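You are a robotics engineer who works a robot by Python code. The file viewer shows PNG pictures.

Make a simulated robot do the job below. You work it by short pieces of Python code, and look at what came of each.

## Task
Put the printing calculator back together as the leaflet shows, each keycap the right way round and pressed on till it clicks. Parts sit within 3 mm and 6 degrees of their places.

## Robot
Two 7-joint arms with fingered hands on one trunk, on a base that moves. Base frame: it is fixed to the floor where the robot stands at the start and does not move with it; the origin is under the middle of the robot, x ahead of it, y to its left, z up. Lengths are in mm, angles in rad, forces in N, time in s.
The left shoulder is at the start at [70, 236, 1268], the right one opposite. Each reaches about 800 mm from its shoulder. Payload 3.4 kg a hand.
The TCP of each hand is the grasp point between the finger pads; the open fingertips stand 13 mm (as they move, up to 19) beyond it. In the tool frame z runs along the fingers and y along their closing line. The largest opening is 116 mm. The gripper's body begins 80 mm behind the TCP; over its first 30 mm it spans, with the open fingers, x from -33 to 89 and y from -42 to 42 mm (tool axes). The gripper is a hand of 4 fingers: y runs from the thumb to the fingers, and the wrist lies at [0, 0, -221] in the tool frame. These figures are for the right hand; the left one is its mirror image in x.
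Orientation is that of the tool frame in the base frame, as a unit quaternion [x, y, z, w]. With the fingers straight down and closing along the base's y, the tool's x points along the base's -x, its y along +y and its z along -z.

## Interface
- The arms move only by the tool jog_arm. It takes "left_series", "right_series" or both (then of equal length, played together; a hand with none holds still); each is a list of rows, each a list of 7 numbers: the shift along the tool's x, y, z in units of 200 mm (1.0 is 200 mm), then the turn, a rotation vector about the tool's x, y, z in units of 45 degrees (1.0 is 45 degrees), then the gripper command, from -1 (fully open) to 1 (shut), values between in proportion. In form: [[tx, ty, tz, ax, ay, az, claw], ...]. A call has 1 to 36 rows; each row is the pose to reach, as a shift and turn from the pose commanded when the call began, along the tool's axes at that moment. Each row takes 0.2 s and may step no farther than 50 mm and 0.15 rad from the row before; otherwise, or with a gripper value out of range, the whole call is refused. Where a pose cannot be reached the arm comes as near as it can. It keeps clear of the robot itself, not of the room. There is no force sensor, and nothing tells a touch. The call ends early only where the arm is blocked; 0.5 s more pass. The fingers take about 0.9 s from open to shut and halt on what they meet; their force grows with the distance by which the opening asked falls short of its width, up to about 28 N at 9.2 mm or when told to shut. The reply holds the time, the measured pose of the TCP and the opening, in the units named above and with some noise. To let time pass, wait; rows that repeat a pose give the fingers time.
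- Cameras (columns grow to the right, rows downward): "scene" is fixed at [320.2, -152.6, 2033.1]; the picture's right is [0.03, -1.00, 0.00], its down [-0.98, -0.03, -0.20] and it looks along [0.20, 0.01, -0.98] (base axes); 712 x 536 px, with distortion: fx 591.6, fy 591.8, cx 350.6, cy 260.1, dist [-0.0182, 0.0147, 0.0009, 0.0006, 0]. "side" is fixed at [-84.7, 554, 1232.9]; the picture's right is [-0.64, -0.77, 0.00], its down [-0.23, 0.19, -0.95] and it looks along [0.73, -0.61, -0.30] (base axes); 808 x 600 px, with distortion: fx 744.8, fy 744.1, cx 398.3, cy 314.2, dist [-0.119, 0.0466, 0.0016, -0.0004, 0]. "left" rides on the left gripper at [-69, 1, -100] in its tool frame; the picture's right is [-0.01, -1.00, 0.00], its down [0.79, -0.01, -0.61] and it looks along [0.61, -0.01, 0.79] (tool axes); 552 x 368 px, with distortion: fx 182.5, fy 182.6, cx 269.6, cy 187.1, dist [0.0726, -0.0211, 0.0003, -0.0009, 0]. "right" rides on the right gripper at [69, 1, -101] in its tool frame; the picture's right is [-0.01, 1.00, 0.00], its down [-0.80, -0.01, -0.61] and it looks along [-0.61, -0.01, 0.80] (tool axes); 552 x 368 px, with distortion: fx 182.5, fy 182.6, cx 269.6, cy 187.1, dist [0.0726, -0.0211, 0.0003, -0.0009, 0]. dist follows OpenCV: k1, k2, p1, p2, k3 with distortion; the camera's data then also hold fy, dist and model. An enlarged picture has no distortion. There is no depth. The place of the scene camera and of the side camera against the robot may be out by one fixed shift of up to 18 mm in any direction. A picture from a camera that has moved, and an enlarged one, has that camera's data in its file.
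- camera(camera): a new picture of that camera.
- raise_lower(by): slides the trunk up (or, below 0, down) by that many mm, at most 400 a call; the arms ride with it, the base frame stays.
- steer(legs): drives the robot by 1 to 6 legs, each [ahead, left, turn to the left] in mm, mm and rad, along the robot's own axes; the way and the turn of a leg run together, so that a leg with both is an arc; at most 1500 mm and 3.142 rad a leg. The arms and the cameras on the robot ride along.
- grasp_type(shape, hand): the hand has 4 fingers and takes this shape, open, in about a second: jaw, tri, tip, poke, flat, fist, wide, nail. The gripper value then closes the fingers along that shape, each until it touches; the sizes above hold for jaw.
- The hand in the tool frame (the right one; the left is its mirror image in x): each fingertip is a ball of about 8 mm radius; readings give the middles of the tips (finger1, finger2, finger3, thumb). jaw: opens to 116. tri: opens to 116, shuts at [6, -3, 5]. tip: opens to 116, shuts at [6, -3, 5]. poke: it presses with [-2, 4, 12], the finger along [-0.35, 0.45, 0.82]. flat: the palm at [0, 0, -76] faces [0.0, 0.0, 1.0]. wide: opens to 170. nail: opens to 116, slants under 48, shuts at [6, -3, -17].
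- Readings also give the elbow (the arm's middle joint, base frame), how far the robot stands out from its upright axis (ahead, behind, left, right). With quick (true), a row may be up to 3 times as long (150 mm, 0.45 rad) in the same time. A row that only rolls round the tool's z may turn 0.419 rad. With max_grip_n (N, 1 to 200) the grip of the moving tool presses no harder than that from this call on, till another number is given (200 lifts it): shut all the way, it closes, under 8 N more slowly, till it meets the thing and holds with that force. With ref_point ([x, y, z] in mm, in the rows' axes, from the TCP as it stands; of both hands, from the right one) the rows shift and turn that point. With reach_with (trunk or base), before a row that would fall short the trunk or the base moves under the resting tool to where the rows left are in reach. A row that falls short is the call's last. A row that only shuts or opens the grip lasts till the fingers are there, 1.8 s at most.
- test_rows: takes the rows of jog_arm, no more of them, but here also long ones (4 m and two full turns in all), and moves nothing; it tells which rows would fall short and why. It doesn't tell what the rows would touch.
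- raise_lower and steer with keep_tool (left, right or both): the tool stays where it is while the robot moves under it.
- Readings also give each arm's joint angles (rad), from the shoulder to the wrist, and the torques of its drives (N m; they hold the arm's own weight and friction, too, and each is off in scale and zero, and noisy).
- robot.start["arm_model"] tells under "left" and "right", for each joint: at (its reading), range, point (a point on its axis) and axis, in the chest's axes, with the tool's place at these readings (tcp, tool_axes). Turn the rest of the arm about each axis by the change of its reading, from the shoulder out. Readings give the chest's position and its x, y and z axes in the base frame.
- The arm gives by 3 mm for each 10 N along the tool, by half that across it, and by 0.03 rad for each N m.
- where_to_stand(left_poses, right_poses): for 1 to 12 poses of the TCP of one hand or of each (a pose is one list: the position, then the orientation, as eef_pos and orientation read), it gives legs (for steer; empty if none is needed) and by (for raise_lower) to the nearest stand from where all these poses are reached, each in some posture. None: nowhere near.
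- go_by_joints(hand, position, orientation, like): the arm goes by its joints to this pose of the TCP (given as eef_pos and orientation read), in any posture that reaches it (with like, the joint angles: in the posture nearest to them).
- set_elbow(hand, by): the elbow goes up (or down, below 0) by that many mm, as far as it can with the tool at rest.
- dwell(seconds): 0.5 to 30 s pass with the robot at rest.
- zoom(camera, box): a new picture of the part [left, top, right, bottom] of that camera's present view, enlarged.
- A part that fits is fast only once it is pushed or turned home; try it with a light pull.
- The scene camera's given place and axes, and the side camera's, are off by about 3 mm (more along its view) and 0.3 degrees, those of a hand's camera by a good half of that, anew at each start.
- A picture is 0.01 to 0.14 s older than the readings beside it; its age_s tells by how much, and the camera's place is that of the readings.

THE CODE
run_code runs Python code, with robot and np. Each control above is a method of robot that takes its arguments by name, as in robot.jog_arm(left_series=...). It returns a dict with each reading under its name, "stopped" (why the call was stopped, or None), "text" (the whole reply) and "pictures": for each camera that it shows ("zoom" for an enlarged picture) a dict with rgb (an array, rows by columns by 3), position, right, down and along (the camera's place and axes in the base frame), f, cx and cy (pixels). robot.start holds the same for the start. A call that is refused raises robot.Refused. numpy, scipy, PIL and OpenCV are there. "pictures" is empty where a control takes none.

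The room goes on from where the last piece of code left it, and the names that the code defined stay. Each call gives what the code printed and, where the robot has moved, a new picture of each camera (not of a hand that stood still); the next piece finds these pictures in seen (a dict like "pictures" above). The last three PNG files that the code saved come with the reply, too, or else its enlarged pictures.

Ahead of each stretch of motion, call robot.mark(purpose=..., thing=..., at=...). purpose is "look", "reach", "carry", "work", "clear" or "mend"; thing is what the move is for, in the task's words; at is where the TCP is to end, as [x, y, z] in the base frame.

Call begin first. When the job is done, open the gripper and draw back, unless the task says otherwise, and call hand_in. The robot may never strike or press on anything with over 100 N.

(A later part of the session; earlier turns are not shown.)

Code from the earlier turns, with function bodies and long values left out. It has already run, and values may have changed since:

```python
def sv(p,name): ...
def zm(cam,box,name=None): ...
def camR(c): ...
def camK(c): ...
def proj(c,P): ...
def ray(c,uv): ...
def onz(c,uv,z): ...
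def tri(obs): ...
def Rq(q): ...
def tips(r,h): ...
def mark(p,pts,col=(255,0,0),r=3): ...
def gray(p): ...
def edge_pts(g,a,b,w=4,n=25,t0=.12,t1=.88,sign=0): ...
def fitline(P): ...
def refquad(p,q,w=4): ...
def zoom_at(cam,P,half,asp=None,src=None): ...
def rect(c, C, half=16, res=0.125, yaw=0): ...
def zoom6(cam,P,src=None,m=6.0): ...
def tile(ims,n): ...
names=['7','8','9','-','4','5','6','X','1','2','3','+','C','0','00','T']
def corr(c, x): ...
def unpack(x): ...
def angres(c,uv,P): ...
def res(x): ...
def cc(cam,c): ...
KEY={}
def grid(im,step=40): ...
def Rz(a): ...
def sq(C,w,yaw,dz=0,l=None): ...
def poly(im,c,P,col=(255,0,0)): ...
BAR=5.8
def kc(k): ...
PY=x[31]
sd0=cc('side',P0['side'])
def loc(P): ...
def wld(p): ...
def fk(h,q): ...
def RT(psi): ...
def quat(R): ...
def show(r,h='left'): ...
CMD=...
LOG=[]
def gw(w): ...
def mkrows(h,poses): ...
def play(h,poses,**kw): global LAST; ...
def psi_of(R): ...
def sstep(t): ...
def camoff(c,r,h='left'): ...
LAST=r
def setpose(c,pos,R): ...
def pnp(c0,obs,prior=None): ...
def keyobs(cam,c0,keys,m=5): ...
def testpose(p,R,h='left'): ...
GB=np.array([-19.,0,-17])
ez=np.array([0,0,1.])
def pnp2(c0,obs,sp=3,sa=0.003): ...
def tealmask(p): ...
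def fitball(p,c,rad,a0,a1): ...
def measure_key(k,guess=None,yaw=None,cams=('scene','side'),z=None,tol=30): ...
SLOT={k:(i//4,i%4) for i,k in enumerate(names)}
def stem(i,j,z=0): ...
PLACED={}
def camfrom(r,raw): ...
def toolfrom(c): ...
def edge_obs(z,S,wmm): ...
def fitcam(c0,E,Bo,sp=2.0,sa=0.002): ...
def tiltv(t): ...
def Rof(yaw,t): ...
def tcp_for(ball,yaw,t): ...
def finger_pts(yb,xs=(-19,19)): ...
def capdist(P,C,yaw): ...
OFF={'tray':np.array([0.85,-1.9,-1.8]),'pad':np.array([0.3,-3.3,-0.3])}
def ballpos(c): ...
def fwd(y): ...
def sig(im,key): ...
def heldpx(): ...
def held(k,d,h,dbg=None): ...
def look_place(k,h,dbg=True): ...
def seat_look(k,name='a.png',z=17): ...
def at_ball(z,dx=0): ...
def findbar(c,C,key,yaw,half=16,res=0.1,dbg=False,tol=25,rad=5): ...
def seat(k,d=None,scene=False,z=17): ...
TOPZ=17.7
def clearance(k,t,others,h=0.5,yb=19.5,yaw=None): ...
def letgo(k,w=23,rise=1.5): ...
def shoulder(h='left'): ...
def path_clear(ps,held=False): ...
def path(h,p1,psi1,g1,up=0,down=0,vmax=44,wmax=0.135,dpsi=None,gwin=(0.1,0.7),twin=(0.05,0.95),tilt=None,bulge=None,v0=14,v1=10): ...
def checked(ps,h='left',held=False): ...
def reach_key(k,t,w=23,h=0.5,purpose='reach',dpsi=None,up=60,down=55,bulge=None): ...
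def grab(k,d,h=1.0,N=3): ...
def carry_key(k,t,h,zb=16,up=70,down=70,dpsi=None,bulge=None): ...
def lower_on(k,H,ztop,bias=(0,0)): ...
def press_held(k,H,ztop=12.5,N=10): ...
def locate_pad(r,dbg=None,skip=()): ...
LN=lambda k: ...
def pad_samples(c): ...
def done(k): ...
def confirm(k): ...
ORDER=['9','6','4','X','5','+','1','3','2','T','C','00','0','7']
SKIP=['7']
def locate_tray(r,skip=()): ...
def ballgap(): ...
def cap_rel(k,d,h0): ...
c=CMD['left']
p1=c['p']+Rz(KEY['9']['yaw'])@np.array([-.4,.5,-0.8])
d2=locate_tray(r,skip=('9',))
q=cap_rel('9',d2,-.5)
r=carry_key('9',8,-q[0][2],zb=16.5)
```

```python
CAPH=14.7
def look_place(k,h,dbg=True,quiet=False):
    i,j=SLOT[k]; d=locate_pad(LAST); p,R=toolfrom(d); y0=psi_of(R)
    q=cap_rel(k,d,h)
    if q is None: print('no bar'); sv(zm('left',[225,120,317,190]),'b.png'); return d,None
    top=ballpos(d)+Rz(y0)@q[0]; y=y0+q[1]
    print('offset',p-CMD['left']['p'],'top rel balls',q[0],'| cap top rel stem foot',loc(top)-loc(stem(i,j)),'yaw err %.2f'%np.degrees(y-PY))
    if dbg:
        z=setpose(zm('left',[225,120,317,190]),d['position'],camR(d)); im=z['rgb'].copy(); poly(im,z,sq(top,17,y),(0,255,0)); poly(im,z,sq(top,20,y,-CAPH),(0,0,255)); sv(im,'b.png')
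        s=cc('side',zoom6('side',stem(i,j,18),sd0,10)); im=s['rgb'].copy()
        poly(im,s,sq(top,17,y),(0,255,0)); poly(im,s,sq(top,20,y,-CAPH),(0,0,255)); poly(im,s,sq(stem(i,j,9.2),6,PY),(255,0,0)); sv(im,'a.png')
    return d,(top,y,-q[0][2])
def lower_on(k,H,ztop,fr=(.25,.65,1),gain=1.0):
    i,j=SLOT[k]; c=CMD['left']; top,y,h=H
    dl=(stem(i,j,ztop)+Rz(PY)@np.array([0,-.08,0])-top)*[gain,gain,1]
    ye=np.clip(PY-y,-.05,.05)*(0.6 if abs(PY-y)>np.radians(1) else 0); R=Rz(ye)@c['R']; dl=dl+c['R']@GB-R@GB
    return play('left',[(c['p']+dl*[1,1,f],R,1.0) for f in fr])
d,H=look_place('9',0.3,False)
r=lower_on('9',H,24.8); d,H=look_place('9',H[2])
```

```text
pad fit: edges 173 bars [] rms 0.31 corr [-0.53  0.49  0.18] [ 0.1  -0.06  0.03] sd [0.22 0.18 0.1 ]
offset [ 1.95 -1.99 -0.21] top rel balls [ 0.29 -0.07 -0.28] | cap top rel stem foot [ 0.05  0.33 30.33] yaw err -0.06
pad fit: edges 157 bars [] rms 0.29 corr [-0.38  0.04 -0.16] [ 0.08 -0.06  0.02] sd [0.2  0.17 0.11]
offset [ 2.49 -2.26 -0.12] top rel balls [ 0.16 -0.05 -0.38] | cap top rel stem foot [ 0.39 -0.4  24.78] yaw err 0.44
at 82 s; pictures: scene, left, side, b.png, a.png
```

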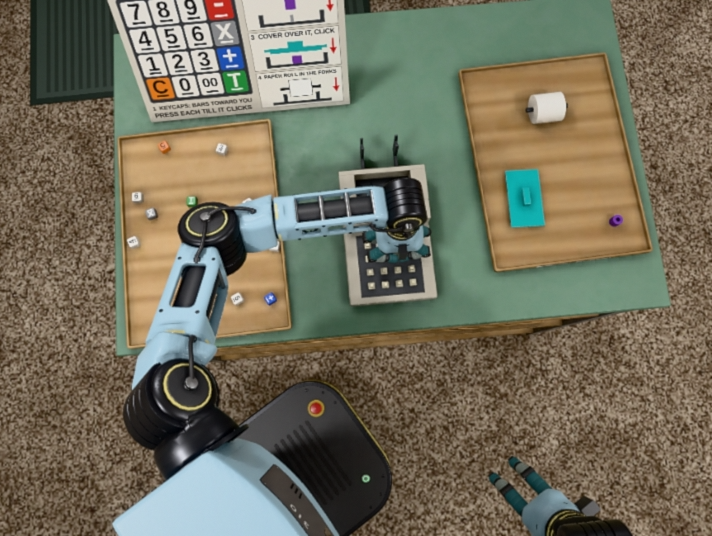

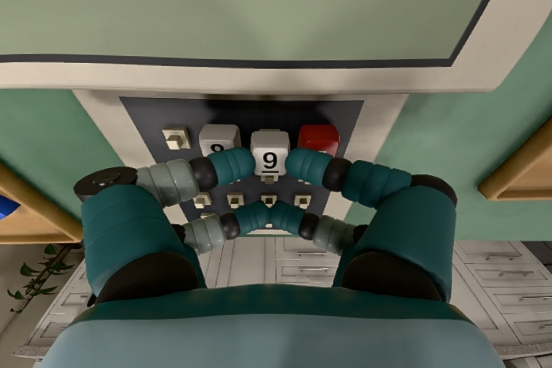

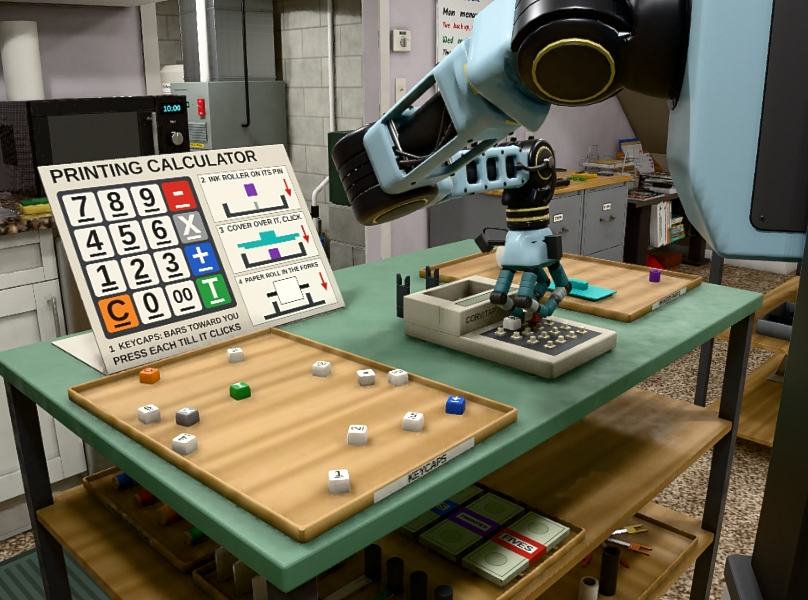

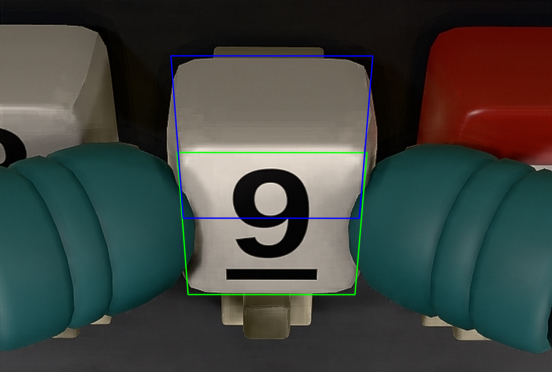

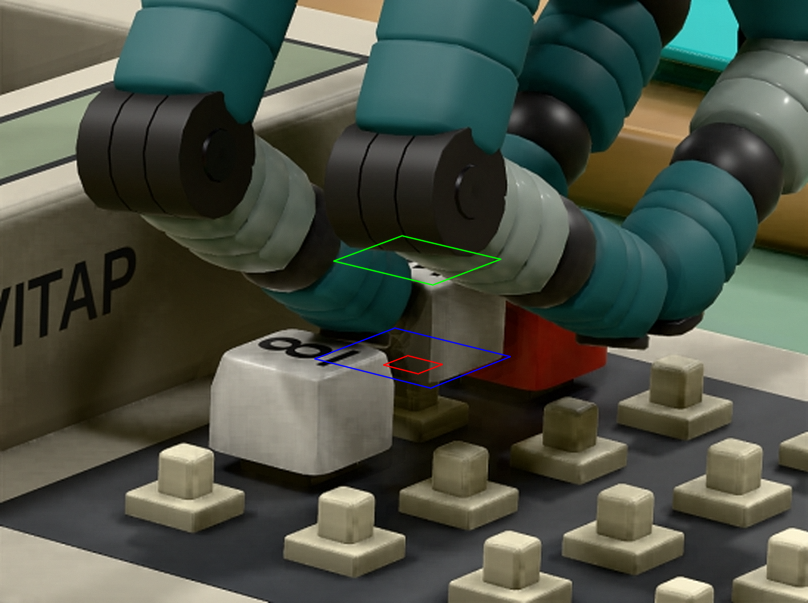

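```python
r=lower_on('9',H,21.8,fr=(0.1,.55,1),gain=0.9); d,H=look_place('9',H[2])
```

```text
pad fit: edges 168 bars [] rms 0.32 corr [-0.6  -0.68 -0.18] [ 0.04 -0.03  0.06] sd [0.2  0.16 0.11]
offset [ 2.81 -2.09  0.02] top rel balls [ 0.26 -0.11 -0.13] | cap top rel stem foot [ 0.45 -0.02 22.21] yaw err 0.66
at 83 s; pictures: scene, left, side, b.png, a.png
```

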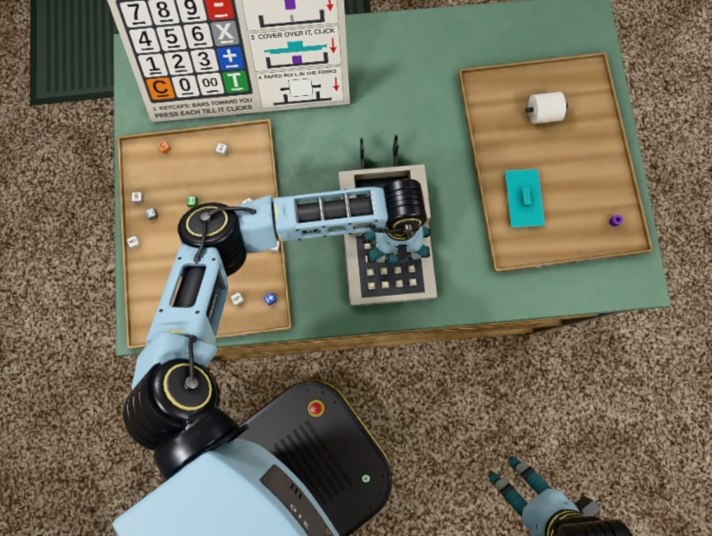

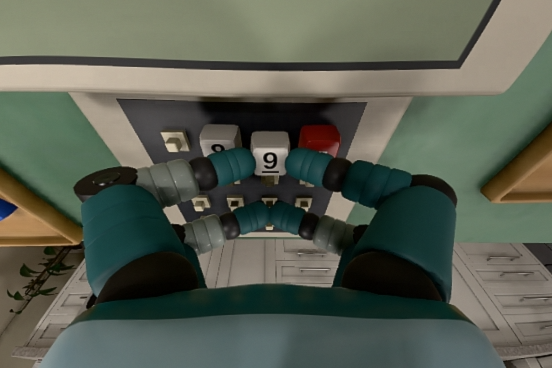

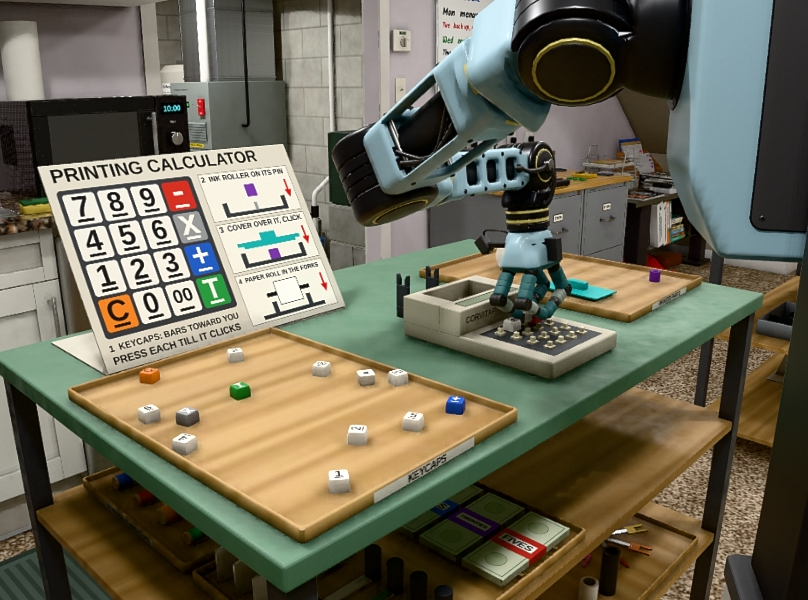

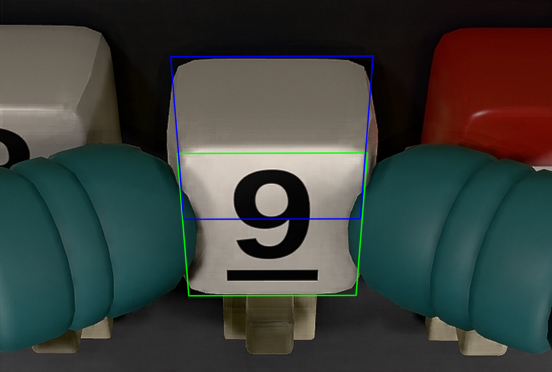

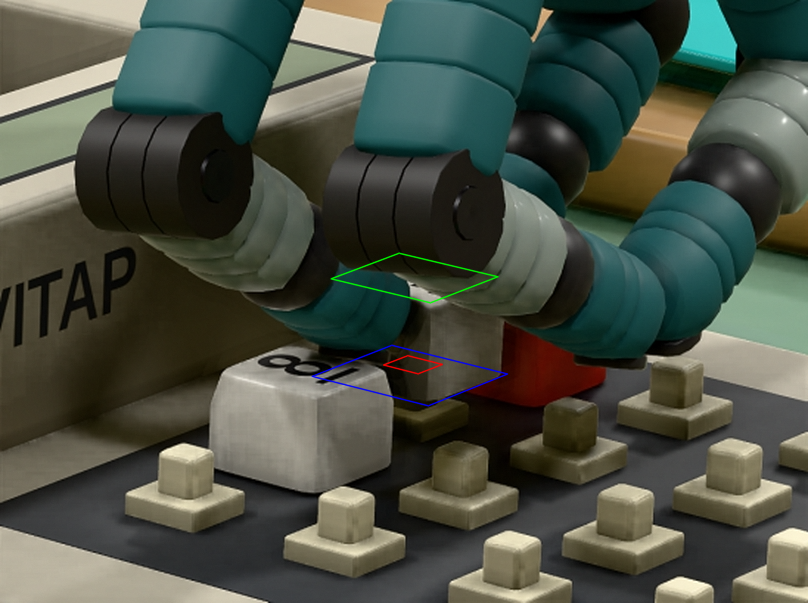

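```python
def release_up(k,d):
    i,j=SLOT[k]; c=CMD['left']; z0=loc(ballpos(d))[2]
    robot.mark(purpose='work',thing='keycap '+k,at=[float(a) for a in c['p']+ez*(21-z0)])
    ps=[(c['p'],c['R'],gw(20))]+[(c['p']+ez*(z-z0),c['R'],gw(20)) for z in(z0+3.5,30.5,32.5)]
    r=play('left',ps); d=locate_pad(LAST); print('ball',loc(ballpos(d))-loc(stem(i,j)))
    o=seat(k,d); return d,o
def press_top(k,d,zp=21):
    i,j=SLOT[k]; c=CMD['left']; b0=ballpos(d)
    ab=lambda z:c['p']+(stem(i,j,z)-0.3*fwd(PY)-b0)
    z0=loc(b0)[2]
    ps=[(ab(z0),c['R'],1.0),(ab(28.5),c['R'],1.0),(ab(24.5),c['R'],1.0),(ab(zp+.7),c['R'],1.0),(ab(zp),c['R'],1.0)]
    r=play('left',ps,max_grip_n=20); d=locate_pad(LAST); print('pressed: ball',loc(ballpos(d))-loc(stem(i,j)))
    return d
d,o=release_up('9',d); seat_look('9',z=19.2)
```

```text
pad fit: edges 216 bars [] rms 0.35 corr [-0.19  0.09  0.52] [ 0.01 -0.03  0.02] sd [0.2  0.18 0.12]
ball [-0.06 -0.22 31.23]
9: side [ 3.34 -5.06] yaw -0.3 L 9.12; hand [-1.27 -0.16] yaw -0.4 L 9.24; => [ 0.05 -0.17 18.84]
at 85 s; pictures: scene, left, side, a.png
```

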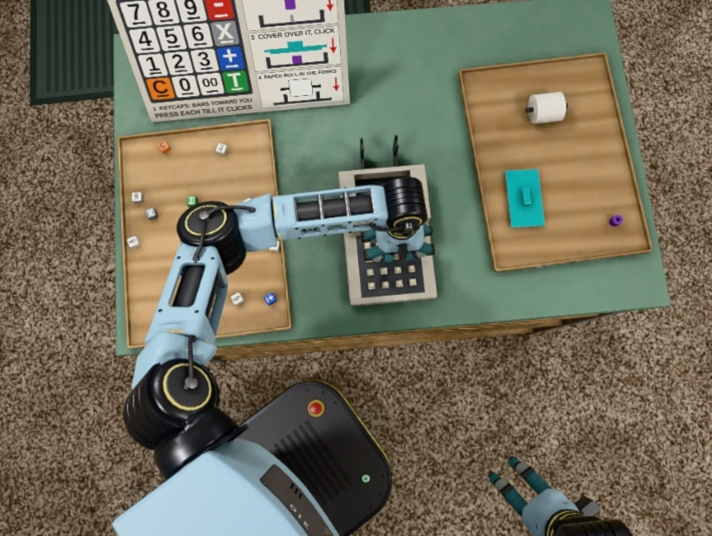

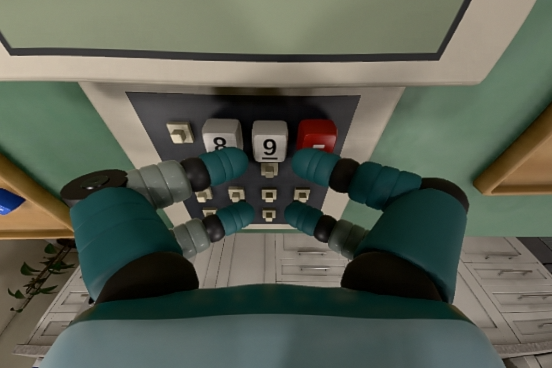

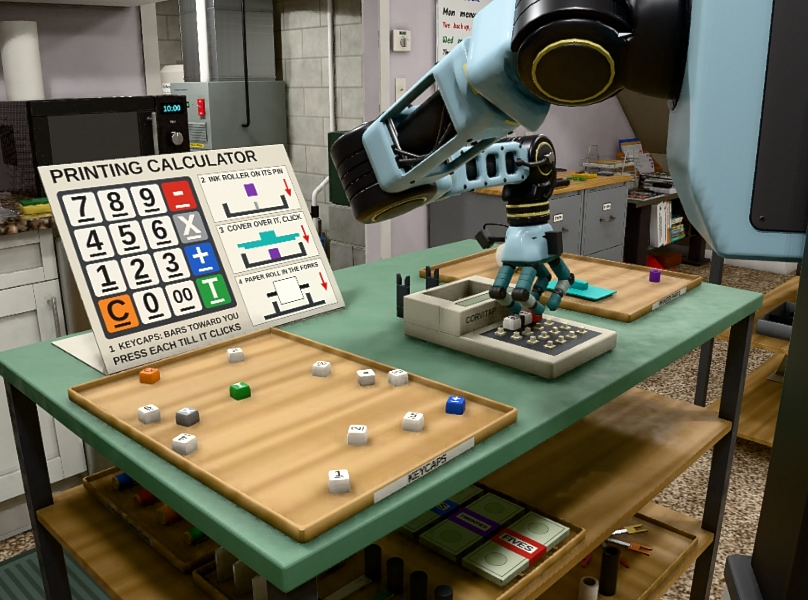

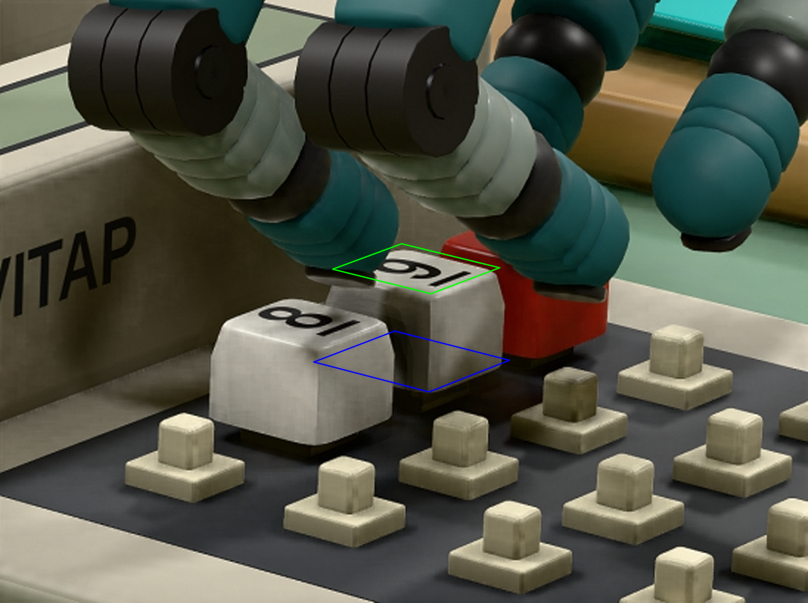

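```python
d=press_top('9',d,19.8); done('9')
print(clearance('6',17,ORDER[1:],-1.5,18.8))
d=reach_key('6',17,w=21.5,h=-1.5); confirm('9')
p=cc('side',zoom6('side',kc('6')+10*ez,sd0,6)); sv(p,'a.png')
```

```text
pad fit: edges 118 bars [] rms 0.24 corr [-0.71  0.71 -0.39] [-0.01 -0.06  0.08] sd [0.22 0.19 0.13]
pressed: ball [-0.26 -0.69 22.8 ]
('rim', 0.5)
t 91.5 stop None tcp [664.2, 287.4, 879.8] psi 6.26 zaxis [-16.58  -1.81] w 20.6 
  tips [[-18.7, 19.1, -17.3], [18.6, 18.9, -16.9], [19.1, -19.5, -17.0], [-18.3, -18.6, -17.0]] 
  q [0.431, 1.794, -1.545, 1.169, -0.696, 1.049, -1.571] elbow [506.4, 253.6, 1298.7] base [69.3, -14.9, -0.911] chest [70.0, -15.4, 1267.6]
tray fit [('6', 9.1, 0.1), ('X', 9.18, 0.2), ('T', 9.25, -5.2)] rms 0.42 corr [-0.21 -0.66  0.64] [-0.01 -0.03  0.13]
offset [ 1.69 -3.51 -1.67] ball rel key [-0.13 -2.88 10.56] yaw err 0.29
9: side [ 1.18 -1.91] yaw -0.3 L 8.77; scene [-0.02 -0.2 ] yaw -0.6 L 8.90; => [-0.1  -0.06 17.74]
   9 clicked
at 91 s; pictures: scene, left, side, a.png
```

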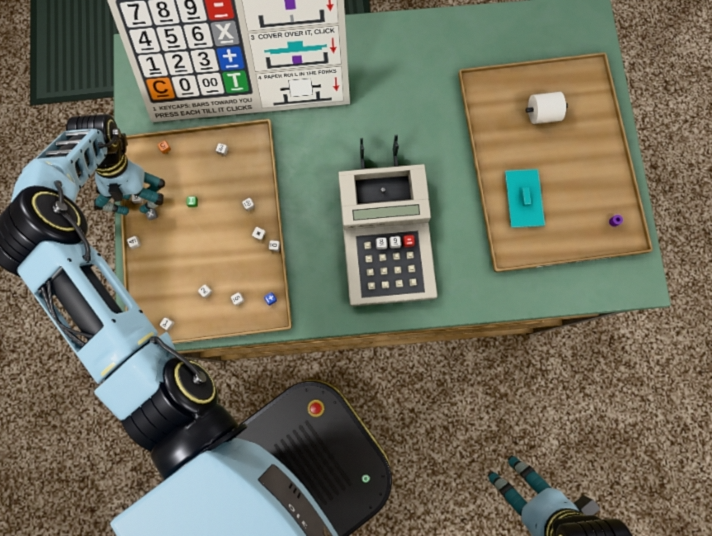

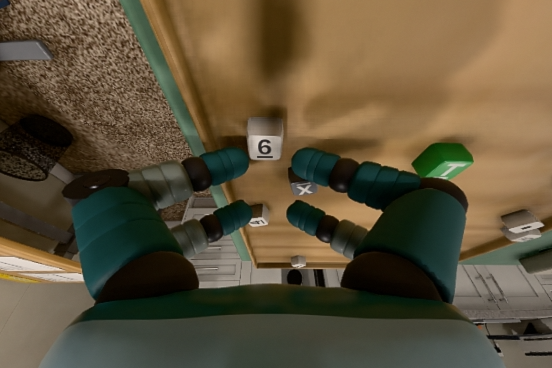

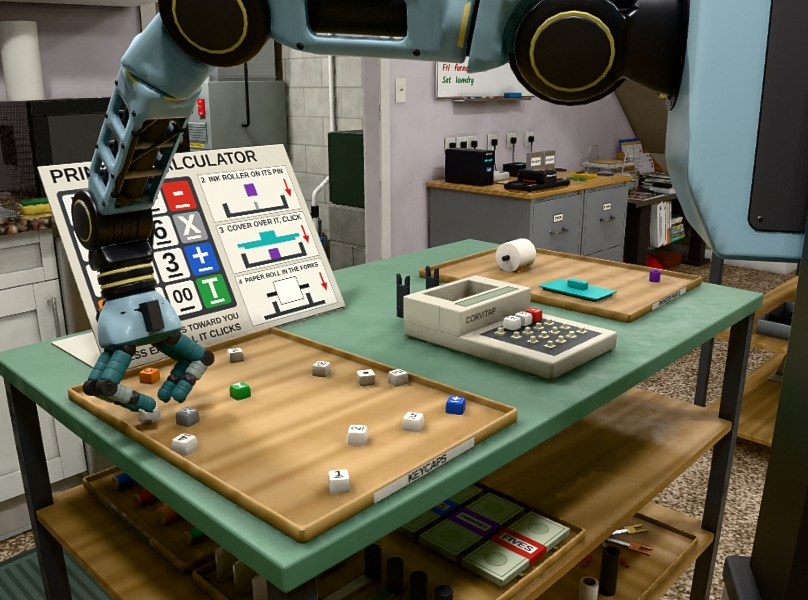

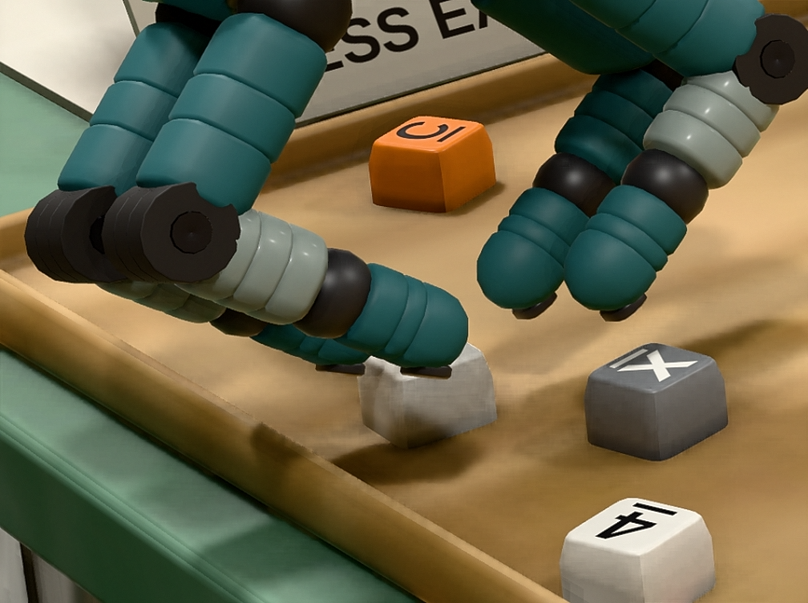

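```python
def locate_tray(r,skip=()):
    raw=robot.camera(camera='left')['pictures']['left']; c0=camfrom(r,raw); Bo=[]; used=[]
    for k in names:
        if k in PLACED or k in skip or k in SKIP: continue
        q=(kc(k)-c0['position'])@camR(c0).T
        if q[2]<30 or abs(q[0]/q[2])>1.5 or abs(q[1]/q[2])>1.1: continue
        uu=proj(c0,kc(k))[0]
        if not(15<uu[0]<537 and 12<uu[1]<215): continue
        z=setpose(zoom6('left',kc(k),c0,5),c0['position'],camR(c0))
        b=findbar(z,kc(k),k,KEY[k]['yaw'],half=14,tol=8)
        if b and np.linalg.norm(b[0]-KEY[k]['bar'])<5 and abs(b[2]-LN(k))<.35 and abs(b[1]-KEY[k]['yaw'])<.035: Bo.append((z,proj(z,b[0])[0],KEY[k]['bar'])); used.append(k)
    d,s=fitcam(c0,[],Bo,sp=2 if len(Bo)>1 else 1.0)
    print('tray fit',used,'rms %.2f'%np.sqrt(np.mean(s.fun**2)),'corr',s.x[:3])
    return d
def grab(k,d,h=-1.5,N=3):
    c=CMD['left']; y=KEY[k]['yaw']; dl=kc(k)+ez*(h-0.4)-ballpos(d)
    r=play('left',[(c['p']+dl*[1,1,f],c['R'],c['g']) for f in(.12,.5,.88,1)])
    d=locate_tray(r); e1=(kc(k)-ballpos(d))@Rz(y); q=cap_rel(k,d,h); e=e1 if q is None else (e1+q[0])/2
    print('top rel balls',e1,None if q is None else q[0])
    assert np.abs(e[:2]).max()<3 and abs(e[2]+h)<3
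    e=e+[0,0,h]; e=np.where(np.abs(e)>[0.8,0.6,0.45],e,0); c=CMD['left']; p1=c['p']+Rz(y)@e
    ps=([(p1,c['R'],c['g'])] if np.any(e) else [])+[(p1,c['R'],1.0)]
    r=play('left',ps,max_grip_n=N); T=np.array(r['left_fingertips']); gap=T[0,1]-T[3,1]
    d=camfrom(r,robot.camera(camera='left')['pictures']['left']); q=cap_rel(k,d,h)
    print('shut: trim',e,'gap %.1f'%gap,'top rel balls',q[0],'yaw %.1f'%np.degrees(q[1])); ballgap()
    assert 29<gap<37.5 and q[0][2]>-h-1.0
    return -q[0][2]
def reach_key(k,t,w=23,h=0.5,purpose='reach',dpsi=None,up=60,down=55,bulge=None):
    y=KEY[k]['yaw']; tgt=tcp_for(kc(k)+ez*15.5,y,t)-OFF['tray']
    ps=checked(path('left',tgt,y,gw(w),up=up,down=down,tilt=tiltv(t),twin=(0.1,0.9),dpsi=dpsi,bulge=bulge))
    robot.mark(purpose=purpose,thing='keycap '+k,at=[float(a) for a in tgt-17*ez])
    r=play('left',ps); print(k,'t',r['time_s'],'q',r['left_joint angles'],'elbow',r['left_elbow'],r['robot x, y, heading'])
    d=locate_tray(r); p,R=toolfrom(d); e=(ballpos(d)-kc(k))@Rz(y)
    print('offset',p-CMD['left']['p'],'ball rel key',e,'yaw err %.2f'%np.degrees(psi_of(R)-y))
    assert np.abs(e[:2]).max()<5 and 11<e[2]<20
    return d
def carry_key(k,t,h,zb=16,up=62,down=62,dpsi=None,bulge=None):
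    i,j=SLOT[k]; tgt=tcp_for(stem(i,j,zb+CAPH+h+1),PY,t)-OFF['pad']
    ps=checked(path('left',tgt,PY,1.0,up=up,down=down,tilt=tiltv(t),twin=(0.08,0.85),dpsi=dpsi,v0=20,v1=12,bulge=bulge),held=True)
    robot.mark(purpose='carry',thing='keycap '+k,at=[float(a) for a in tcp_for(stem(i,j,20+h),PY,t)])
    r=play('left',ps); print(k,'t',r['time_s'],'w',r['left_width'],'q',r['left_joint angles'],'elbow',r['left_elbow']); ballgap(); return r
OFF['tray']=np.array([1.5,-1.5,-1.5]); OFF['pad']=np.array([2.3,-2.2,-0.7])
d=locate_tray(LAST)
h=grab('6',d,-1.5)
r=carry_key('6',17,h); d,H=look_place('6',h+1)
```

```text
tray fit ['6', 'X'] rms 0.16 corr [-0.24 -0.62  0.35]
tray fit ['6', 'X'] rms 0.34 corr [-0.23 -0.98  0.81]
top rel balls [ 0.87 -1.34  1.79] [ 0.12 -1.33  1.22]
shut: trim [ 0.   -1.33  0.  ] gap 34.7 top rel balls [0.6  0.01 1.14] yaw -0.0
ball gap 17.76
6 t 98.4 w 10.4 q [0.749, 0.815, -0.859, 1.508, -1.801, 1.595, -0.051] elbow [533.8, 65.3, 1132.4]
ball gap 15.54
pad fit: edges 335 bars ['-', '8', '9'] rms 0.33 corr [-0.36 -0.48  0.22] [0.18 0.07 0.06] sd [0.1  0.08 0.05]
offset [ 1.39 -3.41 -0.64] top rel balls [ 0.84 -0.08  0.02] | cap top rel stem foot [-0.17 -1.13 30.6 ] yaw err -0.87
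at 98 s; pictures: scene, left, side, b.png, a.png
```

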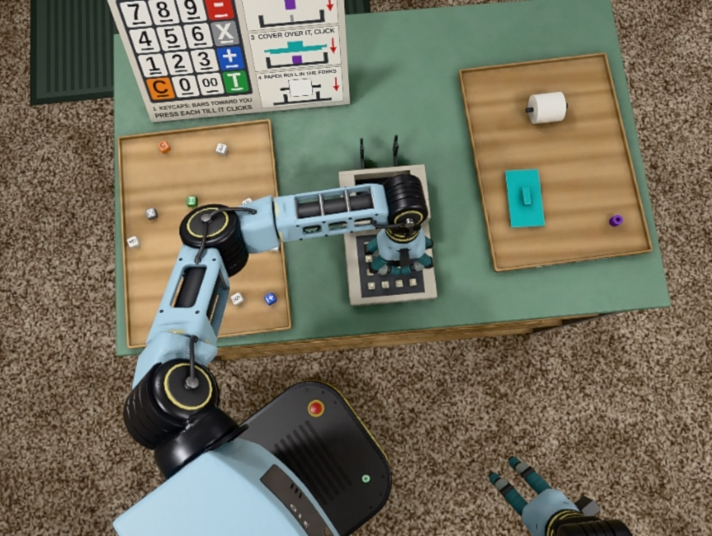

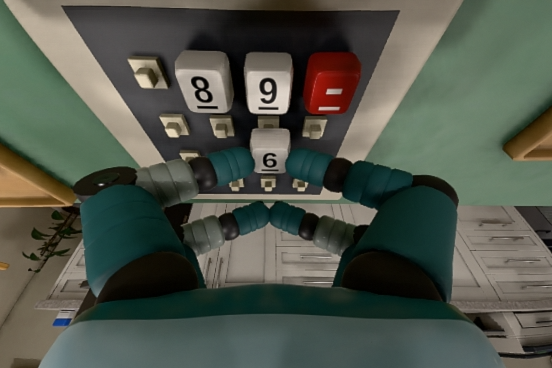

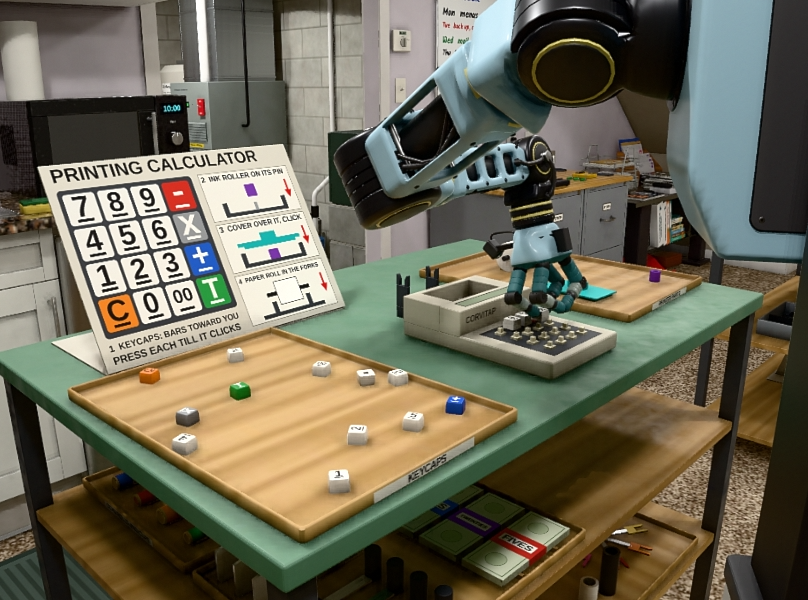

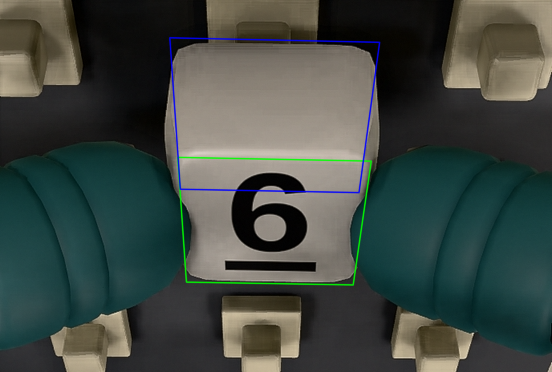

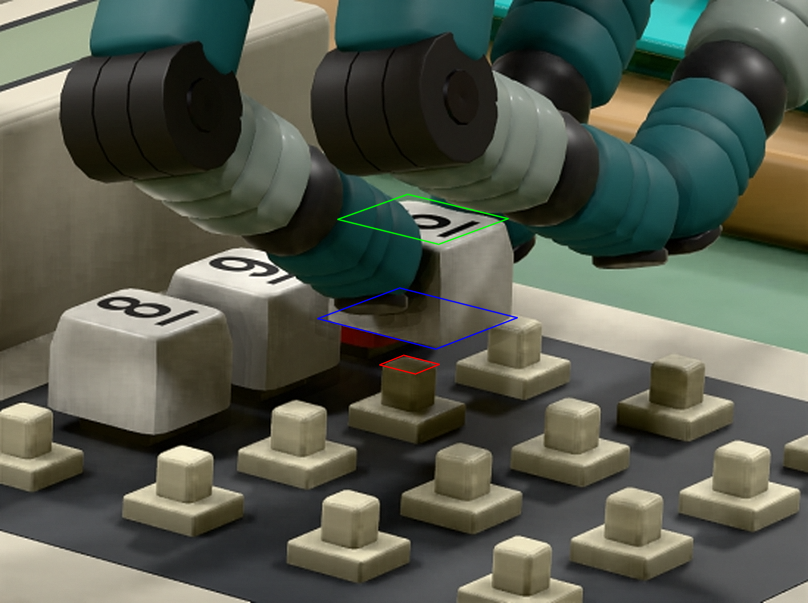

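```python
def look_place(k,h,dbg=True):
    i,j=SLOT[k]; d=locate_pad(LAST); p,R=toolfrom(d); y0=psi_of(R)
    q=cap_rel(k,d,h)
    if q is None: print('no bar'); sv(zm('left',[225,120,317,190]),'b.png'); return d,None
    top=ballpos(d)+Rz(y0)@q[0]; y=y0+q[1]
    s=cc('side',zoom6('side',stem(i,j,18),sd0,10)); z=setpose(zm('left',[225,120,317,190]),d['position'],camR(d))
    b=findbar(s,top,k,y,half=12,tol=8); note=''
    if b and abs(b[2]-LN(k))<.4:
        P,e=tri([(s,proj(s,b[0])[0]),(z,proj(z,top-BAR*fwd(y))[0])]); t2=P+BAR*fwd(y); note=' side-checked %s %s'%(loc(t2)-loc(top),e)
        if max(e)<.3: top=top*.25+t2*.75
    print('offset',p-CMD['left']['p'],'top rel balls',q[0],'| cap top rel stem foot',loc(top)-loc(stem(i,j)),'yaw err %.2f'%np.degrees(y-PY),note)
    if dbg:
        im=z['rgb'].copy(); poly(im,z,sq(top,17,y),(0,255,0)); poly(im,z,sq(top,20,y,-CAPH),(0,0,255)); sv(im,'b.png')
        im=s['rgb'].copy(); poly(im,s,sq(top,17,y),(0,255,0)); poly(im,s,sq(top,20,y,-CAPH),(0,0,255))
        poly(im,s,sq(stem(i,j,3),12,PY),(255,0,0)); sv(im,'a.png')
    return d,(top,y,(ballpos(d)-top)[2])
d,H=look_place('6',0,False)
H=(H[0]-0.3*fwd(PY),H[1],H[2])
r=lower_on('6',H,21.5,fr=(.2,.55,.85,1)); d,H=look_place('6',H[2])
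```

```text
pad fit: edges 341 bars ['-', '8', '9'] rms 0.34 corr [-0.36 -0.48  0.22] [0.18 0.07 0.06] sd [0.1  0.08 0.05]
offset [ 1.4  -3.41 -0.64] top rel balls [ 0.85 -0.08  0.02] | cap top rel stem foot [-0.17 -1.13 30.6 ] yaw err -0.87 
pad fit: edges 323 bars ['-', '8', '9'] rms 0.30 corr [-2.3   0.54 -0.08] [0.19 0.04 0.06] sd [0.09 0.07 0.04]
offset [ 1.98 -2.76 -0.46] top rel balls [ 0.82 -0.16  0.12] | cap top rel stem foot [ 0.92  0.4  21.79] yaw err -1.69
at 100 s; pictures: scene, left, side, b.png, a.png
```

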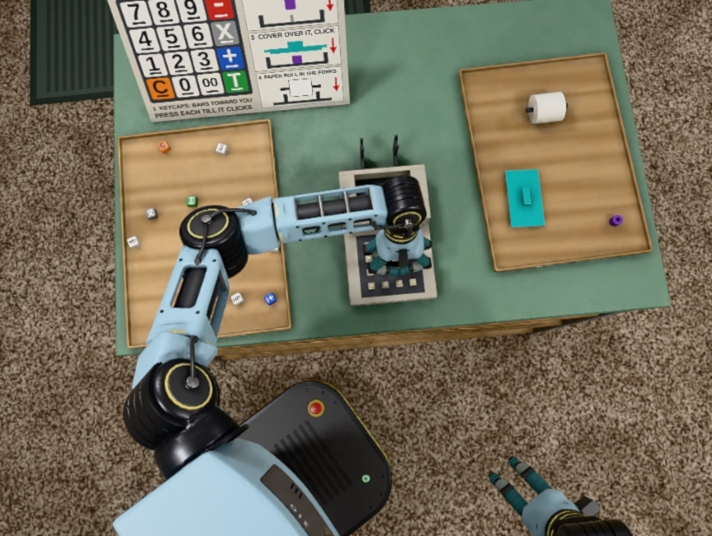

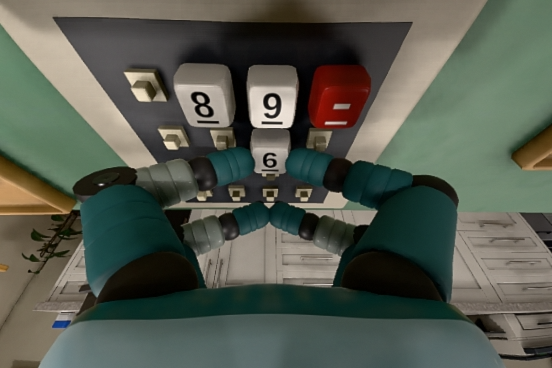

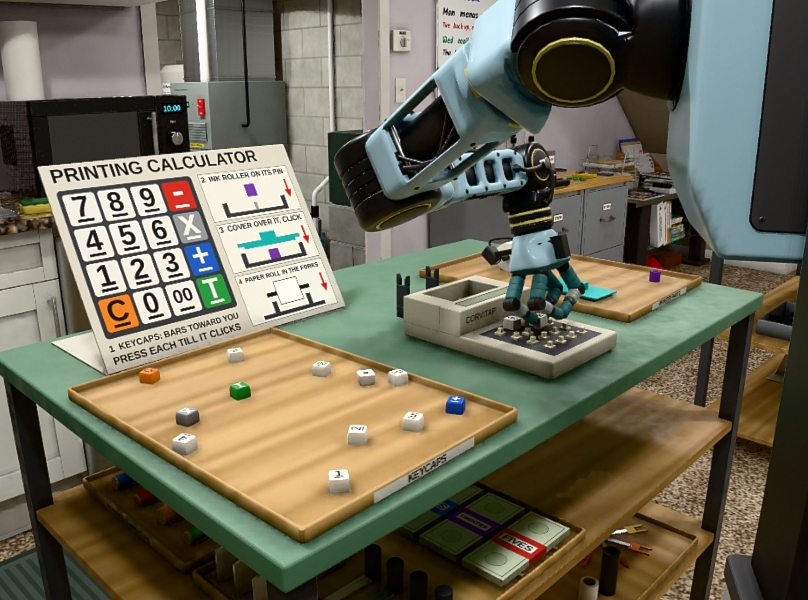

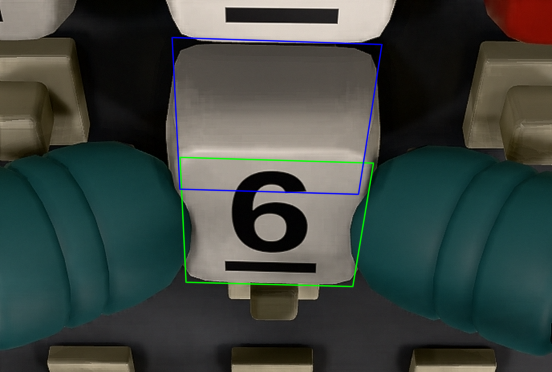

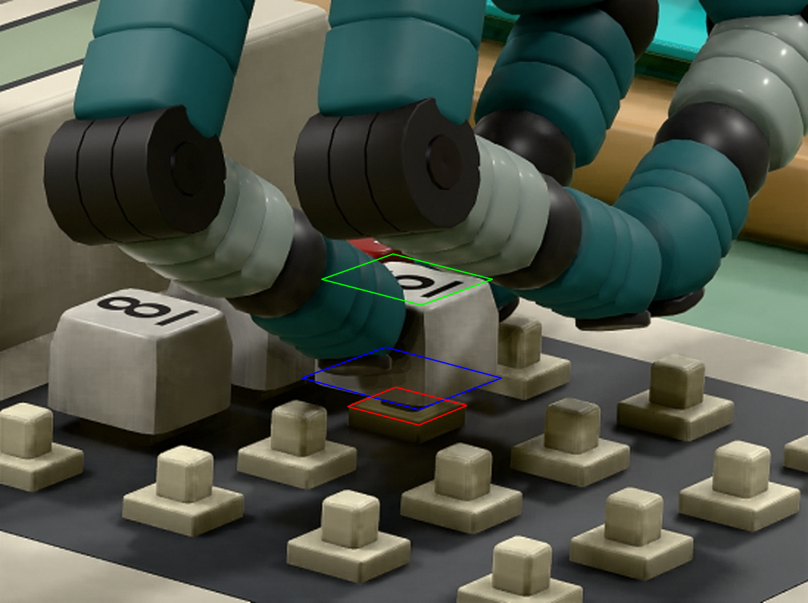

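```python
def press_held(k,H,ztop=12.3,N=10,xb=0.0):
    i,j=SLOT[k]; c=CMD['left']; top,y,h=H; z0=loc(top)[2]
    e=loc(stem(i,j))-loc(top); e=Rz(PY)@np.array([e[0]+xb,e[1]-.08,0])*0.8
    robot.mark(purpose='work',thing='keycap '+k,at=[float(a) for a in c['p']+ez*(ztop-z0)])
    r=play('left',[(c['p']+e+ez*(z-z0),c['R'],1.0) for z in(19,15.5,ztop,ztop)],max_grip_n=N)
    d=locate_pad(r); zb=loc(ballpos(d))[2]; print('pressed: ball %.1f (asked %.1f)'%(zb,ztop+h))
    c=CMD['left']; r=play('left',[(c['p']+ez*z,c['R'],1.0) for z in(4,7.2)],max_grip_n=3)
    d=locate_pad(r); q=cap_rel(k,d,loc(ballpos(d))[2]-TOPZ); print('pulled: ball %.1f'%loc(ballpos(d))[2],'top',None if q is None else loc(ballpos(d)+Rz(PY)@q[0])-loc(stem(i,j)))
    seat(k,d,z=TOPZ)
    return d
d=press_held('6',H,xb=0.4)
```

```text
pad fit: edges 318 bars ['-', '8', '9'] rms 0.32 corr [-0.04 -0.63 -0.18] [0.01 0.04 0.09] sd [0.09 0.08 0.04]
pressed: ball 14.1 (asked 12.2)
pad fit: edges 322 bars ['-', '8', '9'] rms 0.29 corr [-0.58  0.04 -0.53] [ 0.09 -0.03 -0.03] sd [0.09 0.08 0.04]
pulled: ball 18.7 top [ 0.13 -0.08 17.87]
6: side [-0.08  0.16] yaw 0.1 L 9.05; hand [-0.06 -0.07] yaw 0.1 L 9.05; => [-0.01 -0.04 17.7 ]
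at 101 s; pictures: scene, left, side, 524_zoom.png, 525_zoom.png, 526_zoom.png
```

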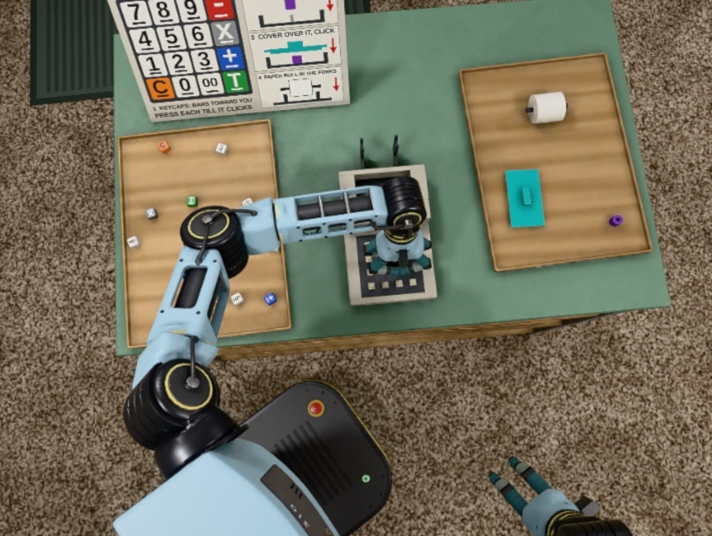

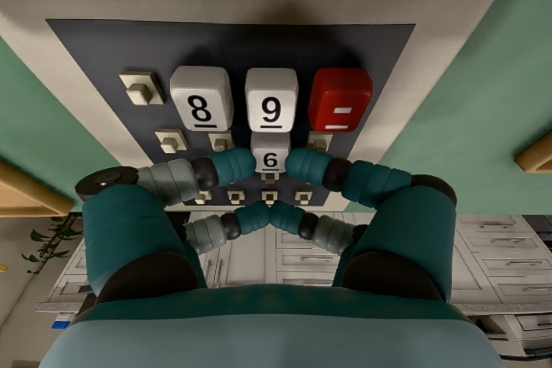

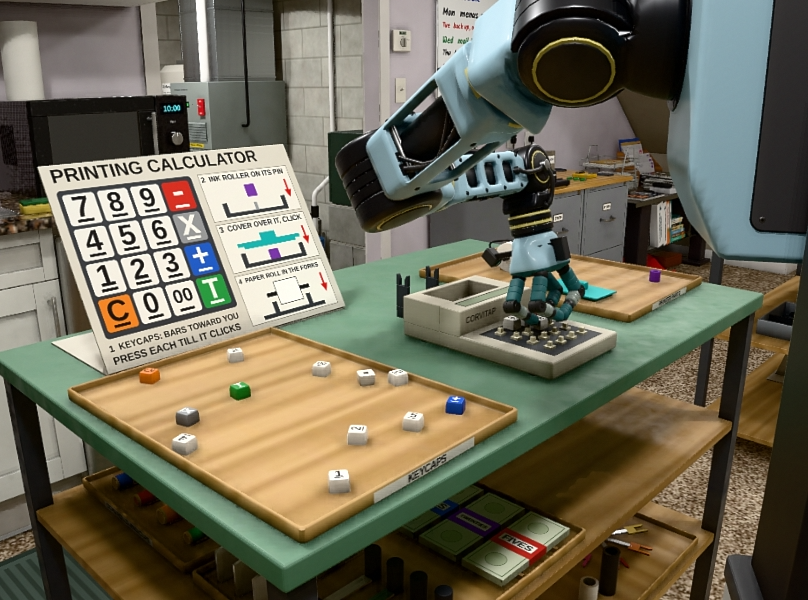

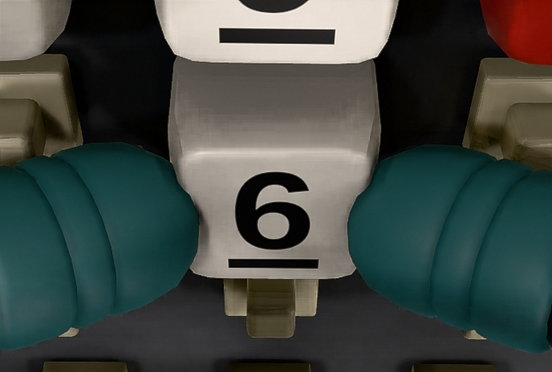

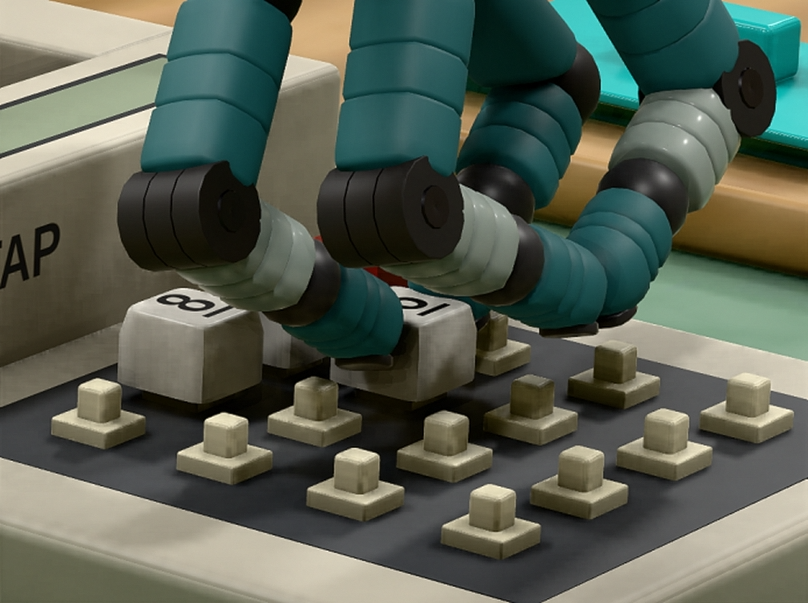

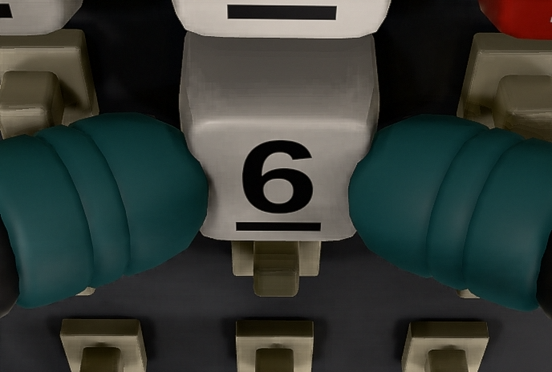

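```python
def fetch(k,t,h,prev=None,w=23,dpsi=None,**kw):
    d=reach_key(k,t,w=w,dpsi=dpsi,**kw)
    if prev: confirm(prev)
    h=grab(k,d,h)
    carry_key(k,t,h,dpsi=None if dpsi is None else (PY-psi_of(CMD['left']['R']))%(2*np.pi)-2*np.pi)
    d,H=look_place(k,h+1,False); e=loc(H[0])-loc(stem(*SLOT[k])); assert np.abs(e[:2]).max()<4 and abs(H[1]-PY)<.08 and 28<e[2]<35
    return d,H
done('6'); letgo('6',21)
d,H=fetch('4',8,-2,prev='6')
r=lower_on('4',H,21.5,fr=(.2,.55,.85,1)); d,H=look_place('4',H[2])
```

```text
4 t 107.6 q [0.667, 2.162, -1.888, 1.801, -0.707, 0.408, 0.288] elbow [436.5, 292.5, 1365.3] [69.3, -14.9, -0.911]
tray fit ['4', 'X'] rms 0.21 corr [-0.45  0.99  0.37]
offset [ 2.95 -2.08 -1.51] ball rel key [-1.15 -1.05 15.47] yaw err 0.06
6: side [ 1.07 -1.65] yaw 0.1 L 8.88; scene [-0.07 -0.1 ] yaw 0.3 L 8.88; => [-0.08  0.05 17.67]
   6 clicked
tray fit ['4'] rms 0.51 corr [ 1.48 -0.18 -0.01]
top rel balls [-1.58  0.27  0.53] [-0.98  0.3   1.21]
shut: trim [-1.28  0.   -1.13] gap 34.5 top rel balls [-0.44 -0.04  2.15] yaw 0.2
ball gap 18.63
4 t 115.1 w 11.2 q [0.508, 0.955, -0.712, 1.812, -1.969, 1.588, 0.051] elbow [526.6, 126.2, 1127.2]
ball gap 16.41
pad fit: edges 284 bars ['-', '8', '9', '6'] rms 0.29 corr [-0.82  0.18  1.41] [ 0.05 -0.02  0.05] sd [0.11 0.1  0.06]
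offset [-0.59 -3.26 -0.86] top rel balls [-0.54 -0.46  1.22] | cap top rel stem foot [-3.51 -1.19 30.57] yaw err -0.65 
pad fit: edges 257 bars ['-', '8', '9'] rms 0.30 corr [-0.82  0.5   1.29] [ 0.08 -0.02  0.04] sd [0.12 0.1  0.07]
offset [ 0.87 -2.76  0.17] top rel balls [-0.35 -0.46  1.68] | cap top rel stem foot [ 1.69  0.26 23.  ] yaw err -0.53
at 116 s; pictures: scene, left, side, b.png, a.png
```

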